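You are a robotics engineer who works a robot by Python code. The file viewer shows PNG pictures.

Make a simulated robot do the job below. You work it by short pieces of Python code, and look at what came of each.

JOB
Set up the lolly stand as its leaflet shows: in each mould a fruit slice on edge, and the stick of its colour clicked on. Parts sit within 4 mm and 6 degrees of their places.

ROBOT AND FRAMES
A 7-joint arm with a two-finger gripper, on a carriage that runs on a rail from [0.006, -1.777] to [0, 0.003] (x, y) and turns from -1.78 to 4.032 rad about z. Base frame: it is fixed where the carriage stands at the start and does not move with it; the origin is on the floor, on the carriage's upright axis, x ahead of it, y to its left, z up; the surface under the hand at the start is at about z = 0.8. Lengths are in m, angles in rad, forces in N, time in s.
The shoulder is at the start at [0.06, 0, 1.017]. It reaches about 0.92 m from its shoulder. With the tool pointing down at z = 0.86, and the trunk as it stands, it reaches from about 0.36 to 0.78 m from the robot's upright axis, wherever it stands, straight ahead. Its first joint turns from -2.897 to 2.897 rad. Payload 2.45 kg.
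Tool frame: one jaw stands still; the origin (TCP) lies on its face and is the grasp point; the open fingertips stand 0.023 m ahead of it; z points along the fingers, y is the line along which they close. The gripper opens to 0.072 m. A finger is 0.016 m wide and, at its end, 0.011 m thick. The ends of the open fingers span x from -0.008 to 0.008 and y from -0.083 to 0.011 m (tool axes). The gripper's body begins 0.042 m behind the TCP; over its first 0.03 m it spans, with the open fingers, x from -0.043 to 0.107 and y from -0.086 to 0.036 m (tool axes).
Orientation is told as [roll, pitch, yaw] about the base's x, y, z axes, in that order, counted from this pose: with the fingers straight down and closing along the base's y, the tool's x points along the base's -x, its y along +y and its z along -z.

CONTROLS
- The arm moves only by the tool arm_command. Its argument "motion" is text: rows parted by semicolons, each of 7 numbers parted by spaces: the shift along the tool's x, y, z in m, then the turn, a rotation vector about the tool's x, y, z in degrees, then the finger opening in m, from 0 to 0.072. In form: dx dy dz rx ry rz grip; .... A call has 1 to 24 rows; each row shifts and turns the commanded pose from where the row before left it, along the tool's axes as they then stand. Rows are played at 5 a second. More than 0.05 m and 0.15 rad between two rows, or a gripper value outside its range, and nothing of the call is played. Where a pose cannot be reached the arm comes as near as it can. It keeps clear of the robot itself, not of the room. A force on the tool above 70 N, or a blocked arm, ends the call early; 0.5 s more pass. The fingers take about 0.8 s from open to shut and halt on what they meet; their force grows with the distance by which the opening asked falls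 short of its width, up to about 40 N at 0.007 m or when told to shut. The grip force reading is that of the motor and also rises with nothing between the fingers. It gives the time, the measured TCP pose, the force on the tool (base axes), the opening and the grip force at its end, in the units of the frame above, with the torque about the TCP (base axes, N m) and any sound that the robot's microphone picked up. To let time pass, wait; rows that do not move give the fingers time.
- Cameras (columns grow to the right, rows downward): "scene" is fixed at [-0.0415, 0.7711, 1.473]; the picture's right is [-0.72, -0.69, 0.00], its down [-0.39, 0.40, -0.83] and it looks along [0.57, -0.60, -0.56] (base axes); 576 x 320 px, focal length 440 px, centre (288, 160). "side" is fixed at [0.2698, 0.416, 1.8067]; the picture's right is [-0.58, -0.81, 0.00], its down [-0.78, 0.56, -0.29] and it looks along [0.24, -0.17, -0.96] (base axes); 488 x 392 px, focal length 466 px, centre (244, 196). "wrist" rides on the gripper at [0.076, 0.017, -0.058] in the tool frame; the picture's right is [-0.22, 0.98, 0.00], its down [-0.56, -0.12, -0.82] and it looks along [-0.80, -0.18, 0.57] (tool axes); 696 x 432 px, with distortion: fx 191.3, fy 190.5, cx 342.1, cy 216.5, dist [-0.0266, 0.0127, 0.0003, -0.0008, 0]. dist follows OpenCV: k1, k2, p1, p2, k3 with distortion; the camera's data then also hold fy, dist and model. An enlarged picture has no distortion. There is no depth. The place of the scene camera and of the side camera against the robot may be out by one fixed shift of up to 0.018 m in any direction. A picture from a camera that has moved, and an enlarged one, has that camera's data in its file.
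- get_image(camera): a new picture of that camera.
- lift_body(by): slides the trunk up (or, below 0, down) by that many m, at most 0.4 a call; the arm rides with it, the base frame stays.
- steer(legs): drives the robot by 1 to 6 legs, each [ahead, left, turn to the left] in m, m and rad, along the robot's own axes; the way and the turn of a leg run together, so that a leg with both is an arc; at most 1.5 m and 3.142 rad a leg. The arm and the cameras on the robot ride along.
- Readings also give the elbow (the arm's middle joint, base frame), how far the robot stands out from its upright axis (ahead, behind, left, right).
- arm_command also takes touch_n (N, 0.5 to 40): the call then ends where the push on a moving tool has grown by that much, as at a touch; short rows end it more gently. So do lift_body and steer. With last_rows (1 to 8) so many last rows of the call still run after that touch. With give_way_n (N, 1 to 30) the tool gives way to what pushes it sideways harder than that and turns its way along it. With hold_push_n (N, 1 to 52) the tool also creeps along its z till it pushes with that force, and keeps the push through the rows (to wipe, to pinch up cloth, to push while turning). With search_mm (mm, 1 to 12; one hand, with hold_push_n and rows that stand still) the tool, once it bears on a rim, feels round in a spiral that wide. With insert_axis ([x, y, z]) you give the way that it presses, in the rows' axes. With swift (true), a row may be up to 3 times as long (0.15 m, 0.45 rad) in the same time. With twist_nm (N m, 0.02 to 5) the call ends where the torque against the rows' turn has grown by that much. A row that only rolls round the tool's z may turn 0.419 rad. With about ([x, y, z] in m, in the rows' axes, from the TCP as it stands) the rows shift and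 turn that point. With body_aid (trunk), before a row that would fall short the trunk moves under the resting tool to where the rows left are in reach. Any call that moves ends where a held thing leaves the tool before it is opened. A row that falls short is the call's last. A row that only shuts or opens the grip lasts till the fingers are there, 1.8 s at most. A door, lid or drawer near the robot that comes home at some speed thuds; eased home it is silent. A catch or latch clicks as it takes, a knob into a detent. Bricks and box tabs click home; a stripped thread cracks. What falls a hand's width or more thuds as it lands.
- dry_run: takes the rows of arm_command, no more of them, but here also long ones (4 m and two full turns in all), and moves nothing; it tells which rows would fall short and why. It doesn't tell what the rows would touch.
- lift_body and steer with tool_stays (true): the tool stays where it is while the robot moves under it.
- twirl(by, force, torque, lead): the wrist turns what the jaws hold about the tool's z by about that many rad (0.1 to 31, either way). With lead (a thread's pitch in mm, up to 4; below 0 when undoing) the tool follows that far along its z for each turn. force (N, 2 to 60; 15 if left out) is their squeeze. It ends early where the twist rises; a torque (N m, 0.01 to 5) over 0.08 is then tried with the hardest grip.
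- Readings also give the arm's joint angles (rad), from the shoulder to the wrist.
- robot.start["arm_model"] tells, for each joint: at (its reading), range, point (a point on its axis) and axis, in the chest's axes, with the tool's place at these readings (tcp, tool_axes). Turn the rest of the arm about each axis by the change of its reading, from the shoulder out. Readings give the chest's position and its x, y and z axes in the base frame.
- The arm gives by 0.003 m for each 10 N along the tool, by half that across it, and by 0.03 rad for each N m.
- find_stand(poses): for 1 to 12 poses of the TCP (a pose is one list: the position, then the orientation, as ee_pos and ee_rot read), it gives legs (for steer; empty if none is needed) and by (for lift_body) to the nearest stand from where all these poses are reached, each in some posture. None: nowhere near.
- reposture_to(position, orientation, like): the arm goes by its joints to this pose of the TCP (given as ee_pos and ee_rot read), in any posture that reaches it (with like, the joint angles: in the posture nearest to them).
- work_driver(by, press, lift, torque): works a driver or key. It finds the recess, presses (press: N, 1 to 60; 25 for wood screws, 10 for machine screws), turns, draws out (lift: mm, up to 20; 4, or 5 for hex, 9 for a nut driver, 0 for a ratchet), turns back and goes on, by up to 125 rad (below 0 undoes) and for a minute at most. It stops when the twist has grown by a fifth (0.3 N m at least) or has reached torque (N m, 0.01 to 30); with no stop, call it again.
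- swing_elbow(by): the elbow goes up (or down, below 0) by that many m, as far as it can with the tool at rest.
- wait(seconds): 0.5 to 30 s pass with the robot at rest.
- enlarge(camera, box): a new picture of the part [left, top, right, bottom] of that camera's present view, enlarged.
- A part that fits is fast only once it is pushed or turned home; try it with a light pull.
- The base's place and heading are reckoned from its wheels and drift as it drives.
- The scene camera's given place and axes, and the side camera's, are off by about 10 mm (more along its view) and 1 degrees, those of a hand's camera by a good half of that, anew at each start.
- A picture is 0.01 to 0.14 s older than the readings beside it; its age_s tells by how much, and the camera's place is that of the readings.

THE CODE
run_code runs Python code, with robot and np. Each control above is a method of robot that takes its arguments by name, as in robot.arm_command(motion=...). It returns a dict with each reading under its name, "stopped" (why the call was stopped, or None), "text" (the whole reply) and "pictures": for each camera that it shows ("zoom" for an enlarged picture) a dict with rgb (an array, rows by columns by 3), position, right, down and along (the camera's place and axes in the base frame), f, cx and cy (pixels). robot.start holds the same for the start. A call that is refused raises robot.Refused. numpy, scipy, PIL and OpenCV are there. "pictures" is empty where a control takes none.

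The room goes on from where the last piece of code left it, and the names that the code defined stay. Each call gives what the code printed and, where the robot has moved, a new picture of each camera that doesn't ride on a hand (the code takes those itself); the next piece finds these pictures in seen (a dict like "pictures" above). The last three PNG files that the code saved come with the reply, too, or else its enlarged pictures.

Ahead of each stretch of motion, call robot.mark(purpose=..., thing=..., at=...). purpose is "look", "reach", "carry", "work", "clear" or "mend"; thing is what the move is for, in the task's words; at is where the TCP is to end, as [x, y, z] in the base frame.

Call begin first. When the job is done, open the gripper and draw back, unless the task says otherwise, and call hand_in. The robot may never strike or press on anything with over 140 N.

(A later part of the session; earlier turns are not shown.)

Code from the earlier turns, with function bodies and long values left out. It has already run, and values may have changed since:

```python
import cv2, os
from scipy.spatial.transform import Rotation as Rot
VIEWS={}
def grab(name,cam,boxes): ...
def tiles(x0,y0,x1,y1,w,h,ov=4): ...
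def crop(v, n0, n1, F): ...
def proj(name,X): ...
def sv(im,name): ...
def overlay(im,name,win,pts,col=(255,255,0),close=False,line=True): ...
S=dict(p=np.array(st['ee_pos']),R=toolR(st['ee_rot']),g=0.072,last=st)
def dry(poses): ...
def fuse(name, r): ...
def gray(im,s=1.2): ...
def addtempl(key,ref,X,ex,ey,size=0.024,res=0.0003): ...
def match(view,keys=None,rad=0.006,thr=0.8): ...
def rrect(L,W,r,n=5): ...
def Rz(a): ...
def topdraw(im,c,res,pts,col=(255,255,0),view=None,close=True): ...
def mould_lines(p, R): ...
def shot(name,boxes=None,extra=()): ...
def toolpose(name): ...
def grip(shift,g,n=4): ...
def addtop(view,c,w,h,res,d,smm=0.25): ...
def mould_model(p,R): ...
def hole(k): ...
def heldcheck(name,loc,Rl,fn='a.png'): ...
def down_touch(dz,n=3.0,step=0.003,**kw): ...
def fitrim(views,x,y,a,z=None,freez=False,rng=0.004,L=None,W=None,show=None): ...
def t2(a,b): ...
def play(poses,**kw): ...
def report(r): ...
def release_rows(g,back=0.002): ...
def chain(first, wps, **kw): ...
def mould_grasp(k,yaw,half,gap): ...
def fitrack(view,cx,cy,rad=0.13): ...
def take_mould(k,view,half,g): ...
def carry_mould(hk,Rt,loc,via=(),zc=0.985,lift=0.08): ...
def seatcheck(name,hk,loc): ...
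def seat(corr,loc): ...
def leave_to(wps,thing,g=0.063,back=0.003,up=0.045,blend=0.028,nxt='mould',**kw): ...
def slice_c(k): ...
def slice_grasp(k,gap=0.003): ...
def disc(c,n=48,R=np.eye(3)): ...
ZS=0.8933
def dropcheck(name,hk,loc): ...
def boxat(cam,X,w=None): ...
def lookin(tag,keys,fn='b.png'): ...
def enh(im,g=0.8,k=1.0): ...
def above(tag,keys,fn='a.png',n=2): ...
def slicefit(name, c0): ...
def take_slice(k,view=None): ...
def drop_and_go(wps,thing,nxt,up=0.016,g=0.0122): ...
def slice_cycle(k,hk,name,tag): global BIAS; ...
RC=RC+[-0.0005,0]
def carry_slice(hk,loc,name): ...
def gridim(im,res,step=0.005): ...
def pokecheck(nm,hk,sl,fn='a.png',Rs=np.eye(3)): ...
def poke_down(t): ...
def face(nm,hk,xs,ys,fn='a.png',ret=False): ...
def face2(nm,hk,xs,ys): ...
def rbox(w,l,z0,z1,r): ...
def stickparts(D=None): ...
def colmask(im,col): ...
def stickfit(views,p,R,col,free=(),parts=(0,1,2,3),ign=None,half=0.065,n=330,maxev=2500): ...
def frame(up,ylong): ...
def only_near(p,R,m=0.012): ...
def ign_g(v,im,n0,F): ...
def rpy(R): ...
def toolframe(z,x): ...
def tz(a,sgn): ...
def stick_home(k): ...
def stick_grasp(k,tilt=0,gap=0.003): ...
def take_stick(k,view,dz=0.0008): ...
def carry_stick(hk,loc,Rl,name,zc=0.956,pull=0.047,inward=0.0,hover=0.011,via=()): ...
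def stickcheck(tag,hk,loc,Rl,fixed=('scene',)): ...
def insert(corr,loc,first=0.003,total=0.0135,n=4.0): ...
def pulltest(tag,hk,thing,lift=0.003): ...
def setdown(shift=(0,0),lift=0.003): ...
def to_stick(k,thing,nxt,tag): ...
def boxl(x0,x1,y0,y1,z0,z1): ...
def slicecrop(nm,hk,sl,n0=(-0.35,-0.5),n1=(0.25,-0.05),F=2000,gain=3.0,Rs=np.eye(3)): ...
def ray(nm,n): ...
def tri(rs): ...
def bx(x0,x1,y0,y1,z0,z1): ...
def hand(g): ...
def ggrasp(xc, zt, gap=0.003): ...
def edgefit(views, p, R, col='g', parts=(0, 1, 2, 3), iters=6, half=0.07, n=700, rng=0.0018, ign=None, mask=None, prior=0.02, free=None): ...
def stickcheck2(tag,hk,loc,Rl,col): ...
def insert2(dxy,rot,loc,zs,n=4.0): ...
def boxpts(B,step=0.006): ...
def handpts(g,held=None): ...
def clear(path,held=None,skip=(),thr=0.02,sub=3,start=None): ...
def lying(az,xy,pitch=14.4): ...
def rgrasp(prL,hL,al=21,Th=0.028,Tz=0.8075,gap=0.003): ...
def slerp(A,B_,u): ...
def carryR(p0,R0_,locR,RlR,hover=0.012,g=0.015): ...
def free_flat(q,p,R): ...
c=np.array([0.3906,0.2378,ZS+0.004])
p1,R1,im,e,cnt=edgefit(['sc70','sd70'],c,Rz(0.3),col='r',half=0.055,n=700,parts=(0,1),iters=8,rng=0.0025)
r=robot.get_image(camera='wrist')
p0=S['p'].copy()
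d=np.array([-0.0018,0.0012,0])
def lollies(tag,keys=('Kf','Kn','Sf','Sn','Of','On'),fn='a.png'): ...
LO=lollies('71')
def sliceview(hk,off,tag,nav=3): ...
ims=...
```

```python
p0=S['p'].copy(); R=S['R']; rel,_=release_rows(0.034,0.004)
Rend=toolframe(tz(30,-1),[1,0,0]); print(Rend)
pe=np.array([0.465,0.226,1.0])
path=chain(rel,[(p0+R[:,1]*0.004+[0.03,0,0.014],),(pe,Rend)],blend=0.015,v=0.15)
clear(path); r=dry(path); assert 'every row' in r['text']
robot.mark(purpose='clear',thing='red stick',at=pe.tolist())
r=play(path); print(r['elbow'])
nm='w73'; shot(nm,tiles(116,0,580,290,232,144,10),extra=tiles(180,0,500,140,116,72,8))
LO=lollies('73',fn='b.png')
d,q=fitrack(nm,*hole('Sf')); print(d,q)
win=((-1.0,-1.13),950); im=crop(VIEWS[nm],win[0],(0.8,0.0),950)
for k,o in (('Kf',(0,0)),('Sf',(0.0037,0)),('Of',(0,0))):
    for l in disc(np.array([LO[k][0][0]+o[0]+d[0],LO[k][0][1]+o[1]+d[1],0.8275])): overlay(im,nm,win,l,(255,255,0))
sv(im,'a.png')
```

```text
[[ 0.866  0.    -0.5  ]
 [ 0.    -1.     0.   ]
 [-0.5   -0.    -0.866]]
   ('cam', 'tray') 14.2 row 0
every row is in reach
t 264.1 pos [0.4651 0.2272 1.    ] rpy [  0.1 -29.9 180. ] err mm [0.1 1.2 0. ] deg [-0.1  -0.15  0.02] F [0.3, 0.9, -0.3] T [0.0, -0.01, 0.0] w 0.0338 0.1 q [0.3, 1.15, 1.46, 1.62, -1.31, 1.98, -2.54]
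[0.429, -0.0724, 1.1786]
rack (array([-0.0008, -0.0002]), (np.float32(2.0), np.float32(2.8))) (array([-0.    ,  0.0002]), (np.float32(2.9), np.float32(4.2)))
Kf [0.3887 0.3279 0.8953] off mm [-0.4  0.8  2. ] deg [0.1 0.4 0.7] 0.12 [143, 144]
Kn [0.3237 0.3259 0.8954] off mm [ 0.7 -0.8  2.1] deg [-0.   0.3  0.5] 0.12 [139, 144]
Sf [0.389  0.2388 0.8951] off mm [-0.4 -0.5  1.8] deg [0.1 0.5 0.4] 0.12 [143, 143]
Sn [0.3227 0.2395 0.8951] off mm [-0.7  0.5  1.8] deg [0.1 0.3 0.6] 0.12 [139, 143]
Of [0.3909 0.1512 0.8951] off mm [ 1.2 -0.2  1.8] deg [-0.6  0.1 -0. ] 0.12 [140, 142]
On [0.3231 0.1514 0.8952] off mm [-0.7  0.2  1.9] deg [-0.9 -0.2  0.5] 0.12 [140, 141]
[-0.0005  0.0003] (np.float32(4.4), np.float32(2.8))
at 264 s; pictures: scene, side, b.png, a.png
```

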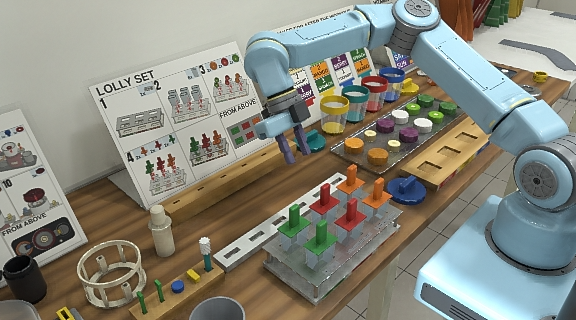

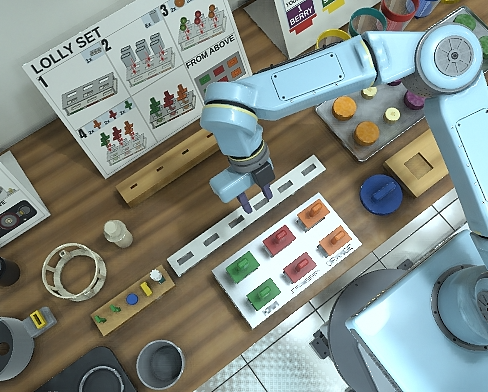

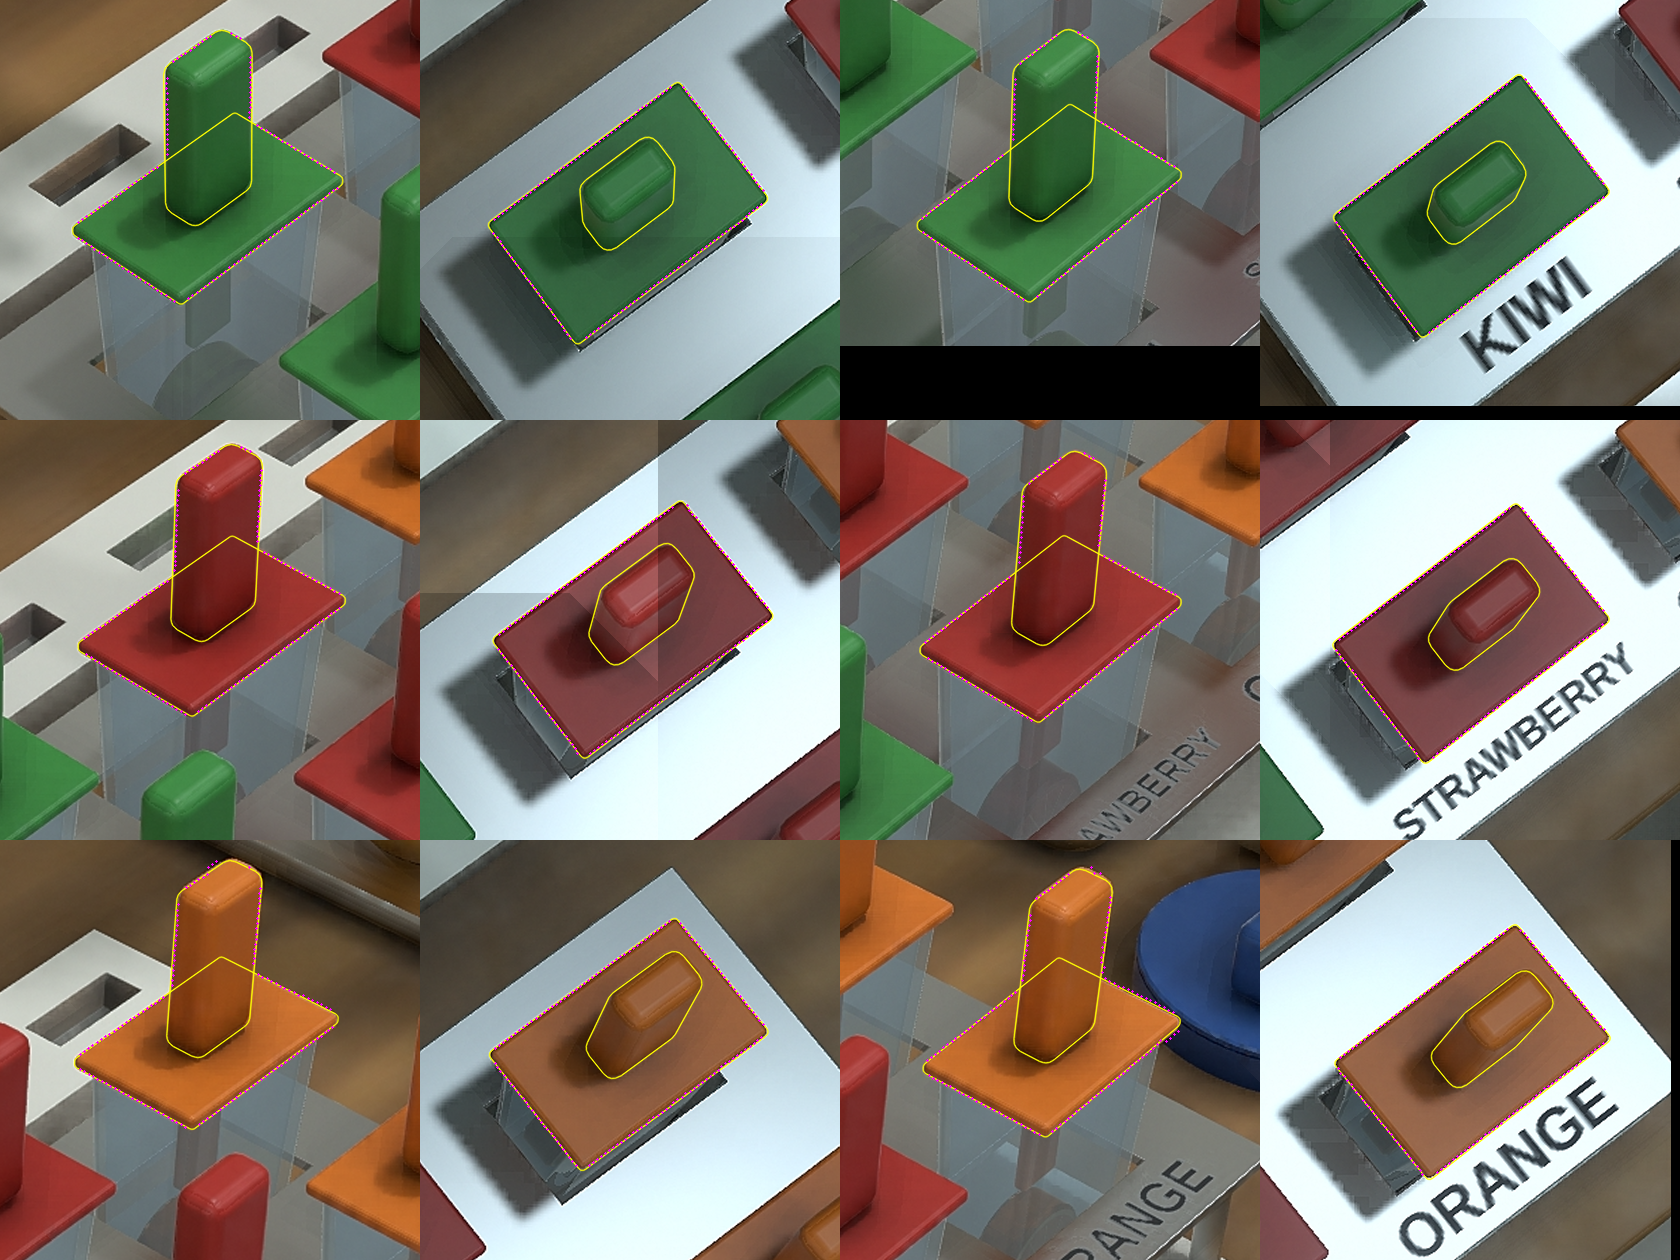

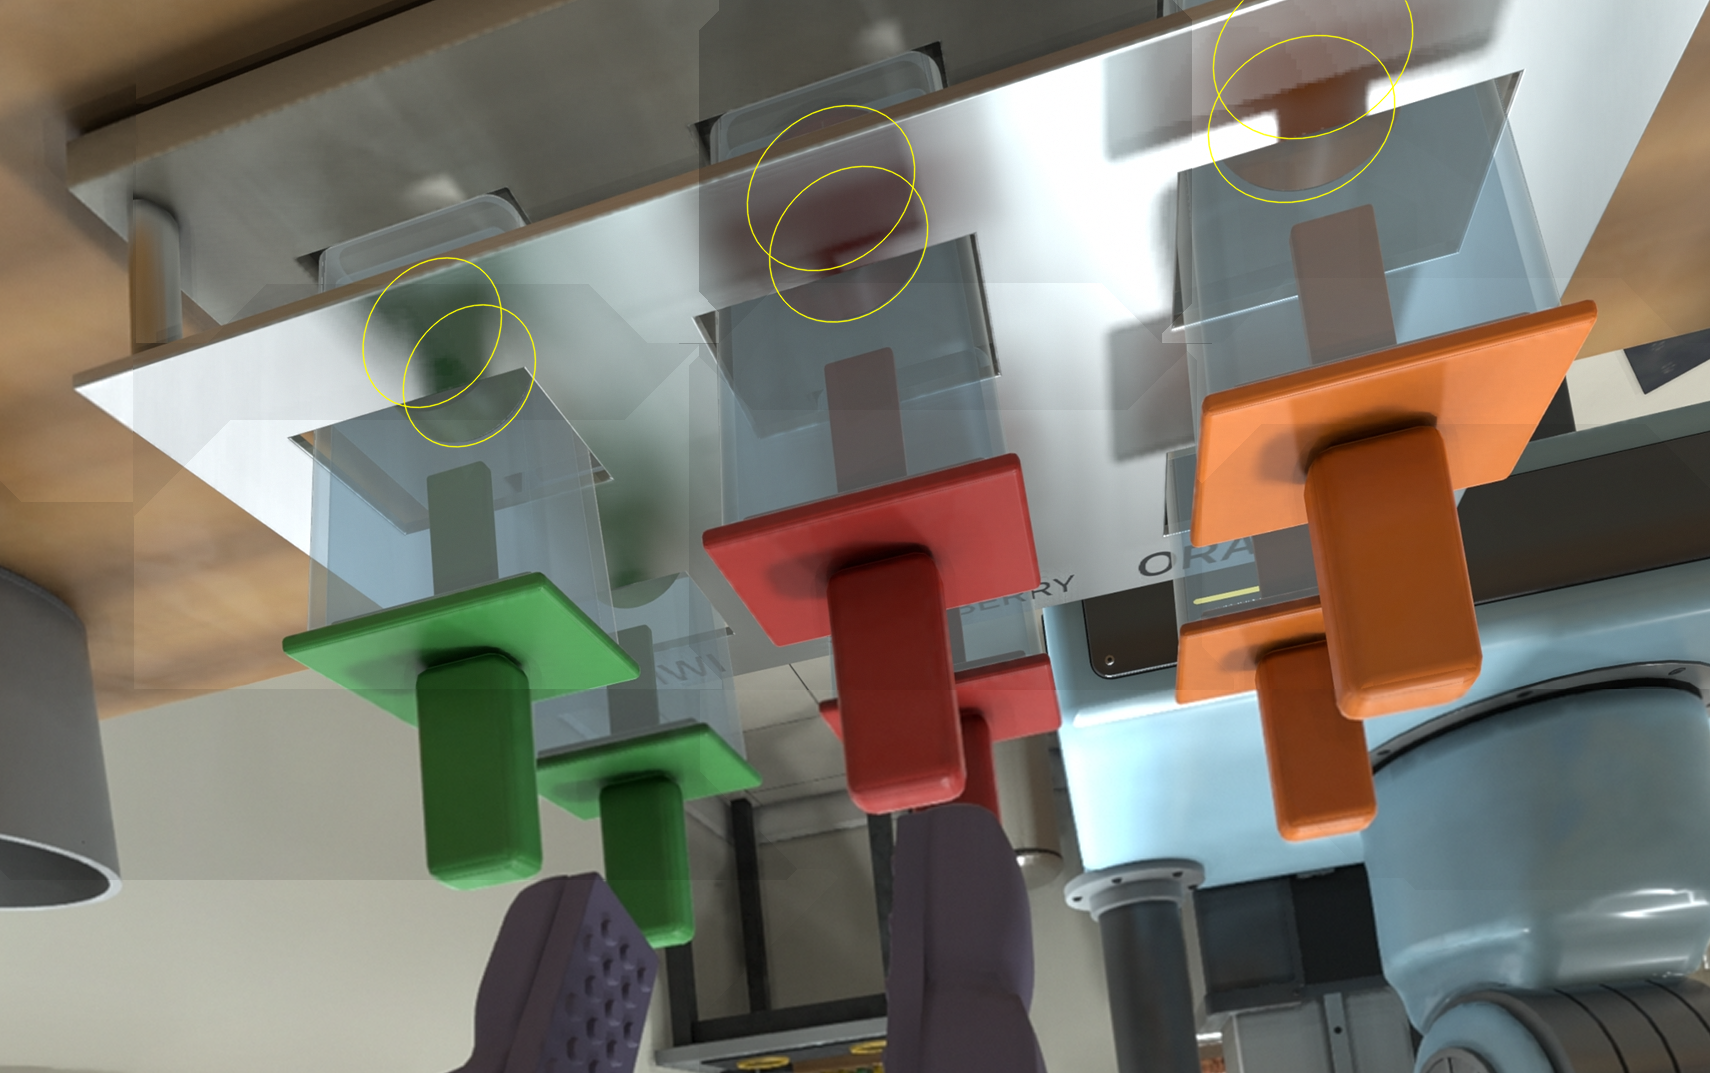

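```python
def wslice(hk,offs,nav=4):
    c=np.array([LO[hk][0][0]+d[0],LO[hk][0][1]+d[1],0.8275]); acc=[]
    n=proj('w73',c+[0,0,0.015]); px=np.array([342.1+191.3*n[0],216.5+190.5*n[1]]); b=[int(px[0]-40),max(0,int(px[1]-30))]; box=[b[0],b[1],b[0]+80,b[1]+60]
    for i in range(nav):
        nm='ws%s%d'%(hk,i); shot(nm,[box]); n=proj(nm,c+[0,0,0.015]); win=(n-0.14,2000); acc.append(crop(VIEWS[nm],win[0],n+0.14,2000)[:559,:559].astype(float))
    a=np.mean(acc,0); m=cv2.GaussianBlur(a,(0,0),60); im=np.clip((a-np.median(a[300:380,200:360],axis=(0,1)))*4+135,0,255).astype(np.uint8)
    im2=im.copy()
    for o,col in zip(offs,((255,255,0),(0,255,255))):
        for l in disc(c+[o[0],o[1],0]): overlay(im2,nm,win,l,col)
    return np.vstack([im,im2])
sv(np.hstack([wslice('Kf',[(0,0)]),wslice('Sf',[(0.0037,0)]),wslice('Of',[(0.002,0)])]),'a.png')
```

```text
at 264 s; pictures: a.png
```

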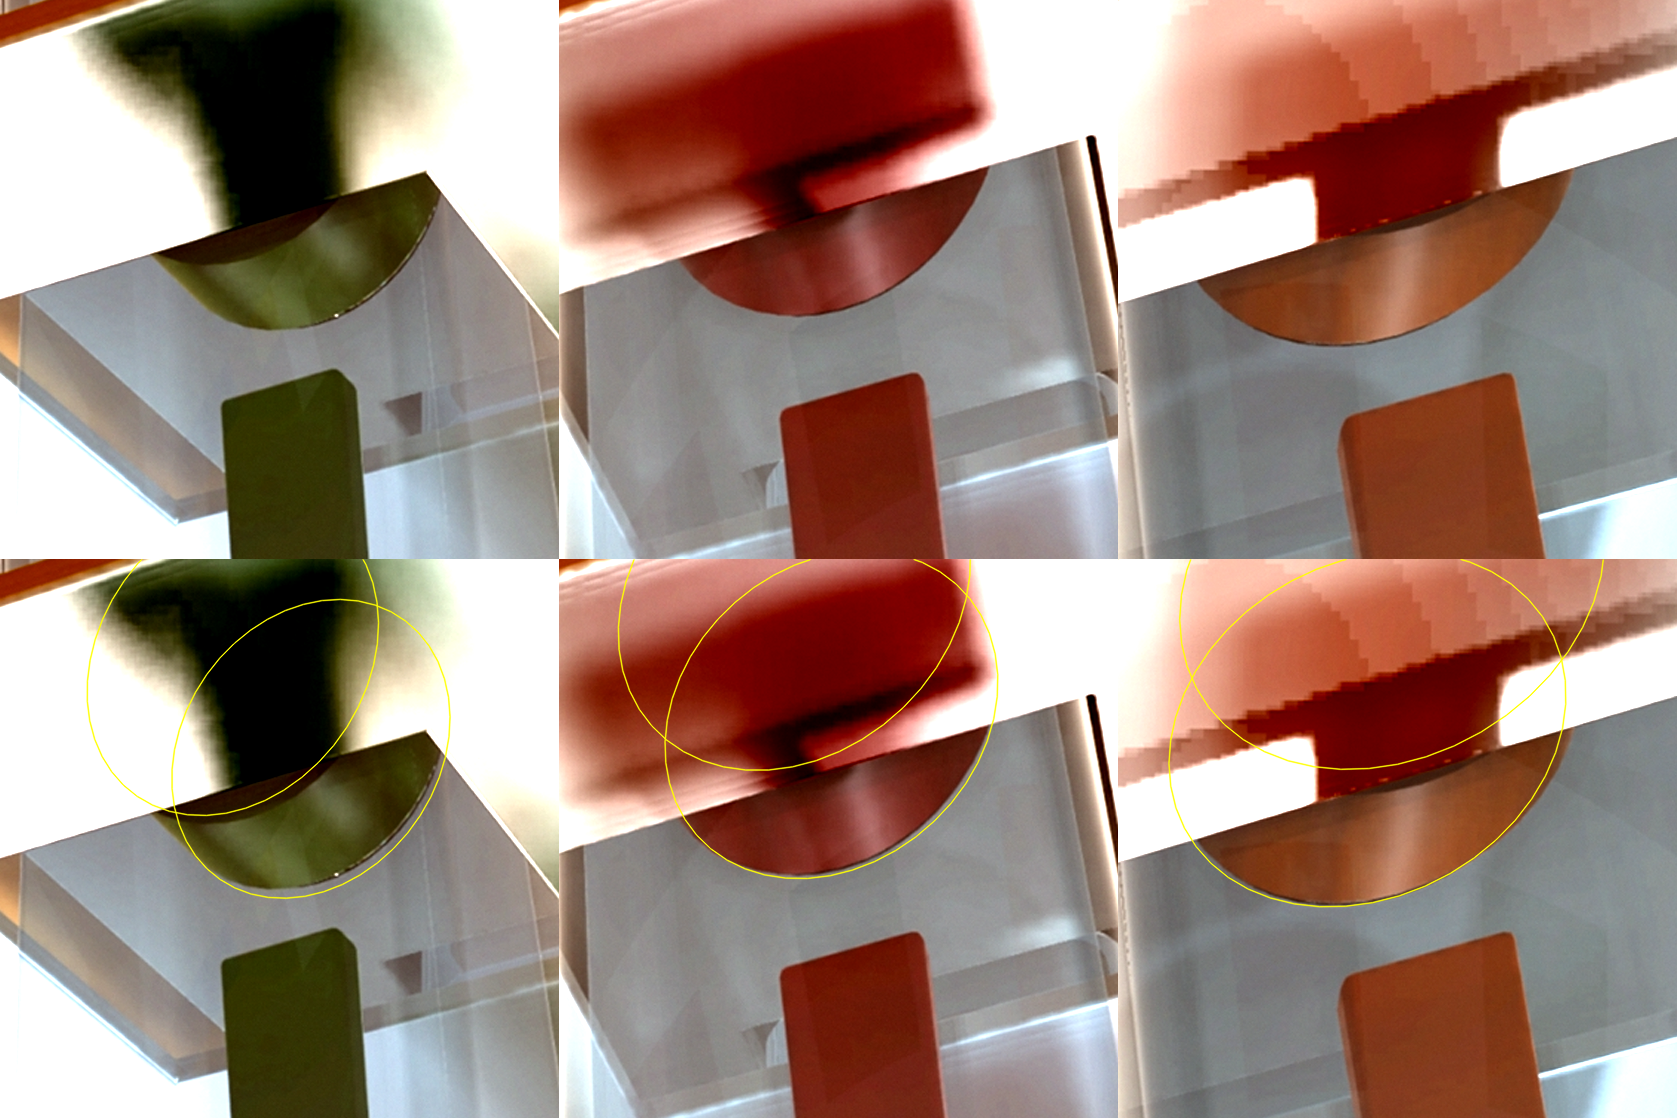

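```python
rows=[]
for cam in ('scene','side'):
    a=robot.start['pictures'][cam]['rgb']; b=robot.get_image(camera=cam)['pictures'][cam]['rgb']
    w=800; rows.append(np.hstack([cv2.resize(x,(w,int(x.shape[0]*w/x.shape[1])),interpolation=cv2.INTER_CUBIC) for x in (a,b)]))
sv(np.vstack(rows),'a.png')
print(S['last']['width'],S['last']['ee_pos'])
```

```text
0.0338 [0.4651, 0.2272, 1.0]
at 264 s; pictures: a.png
```

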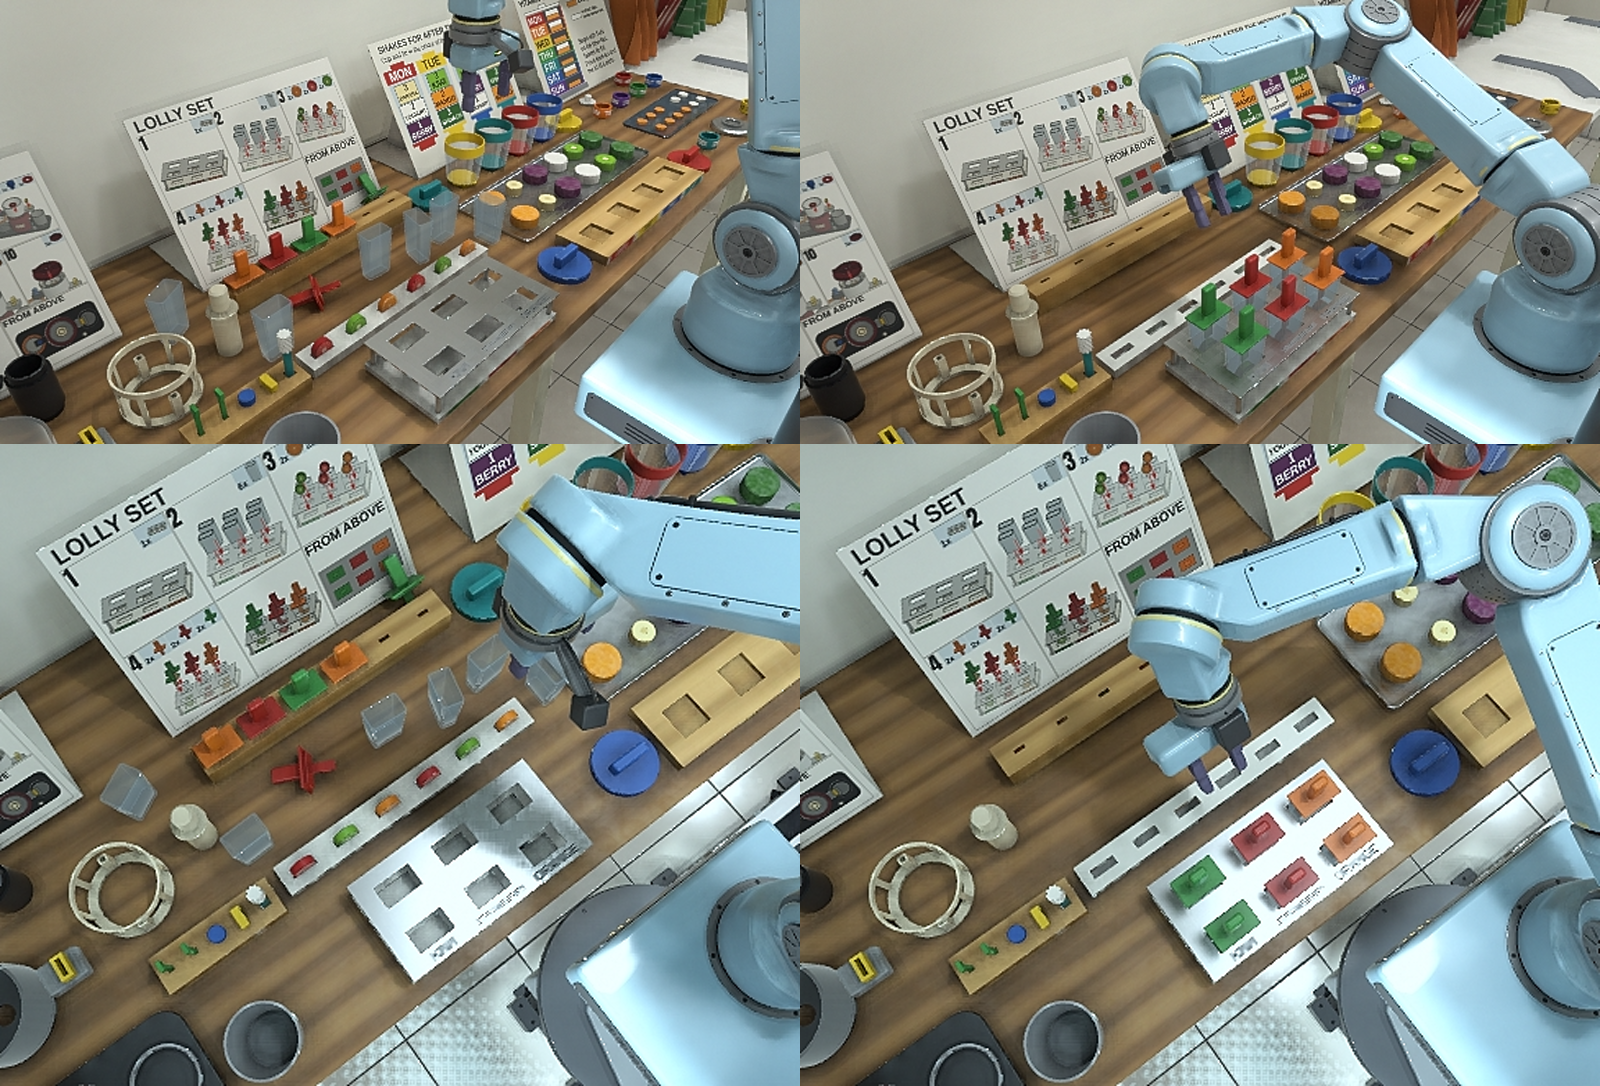

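Request:
hand_in()

```text
Handed in.
```

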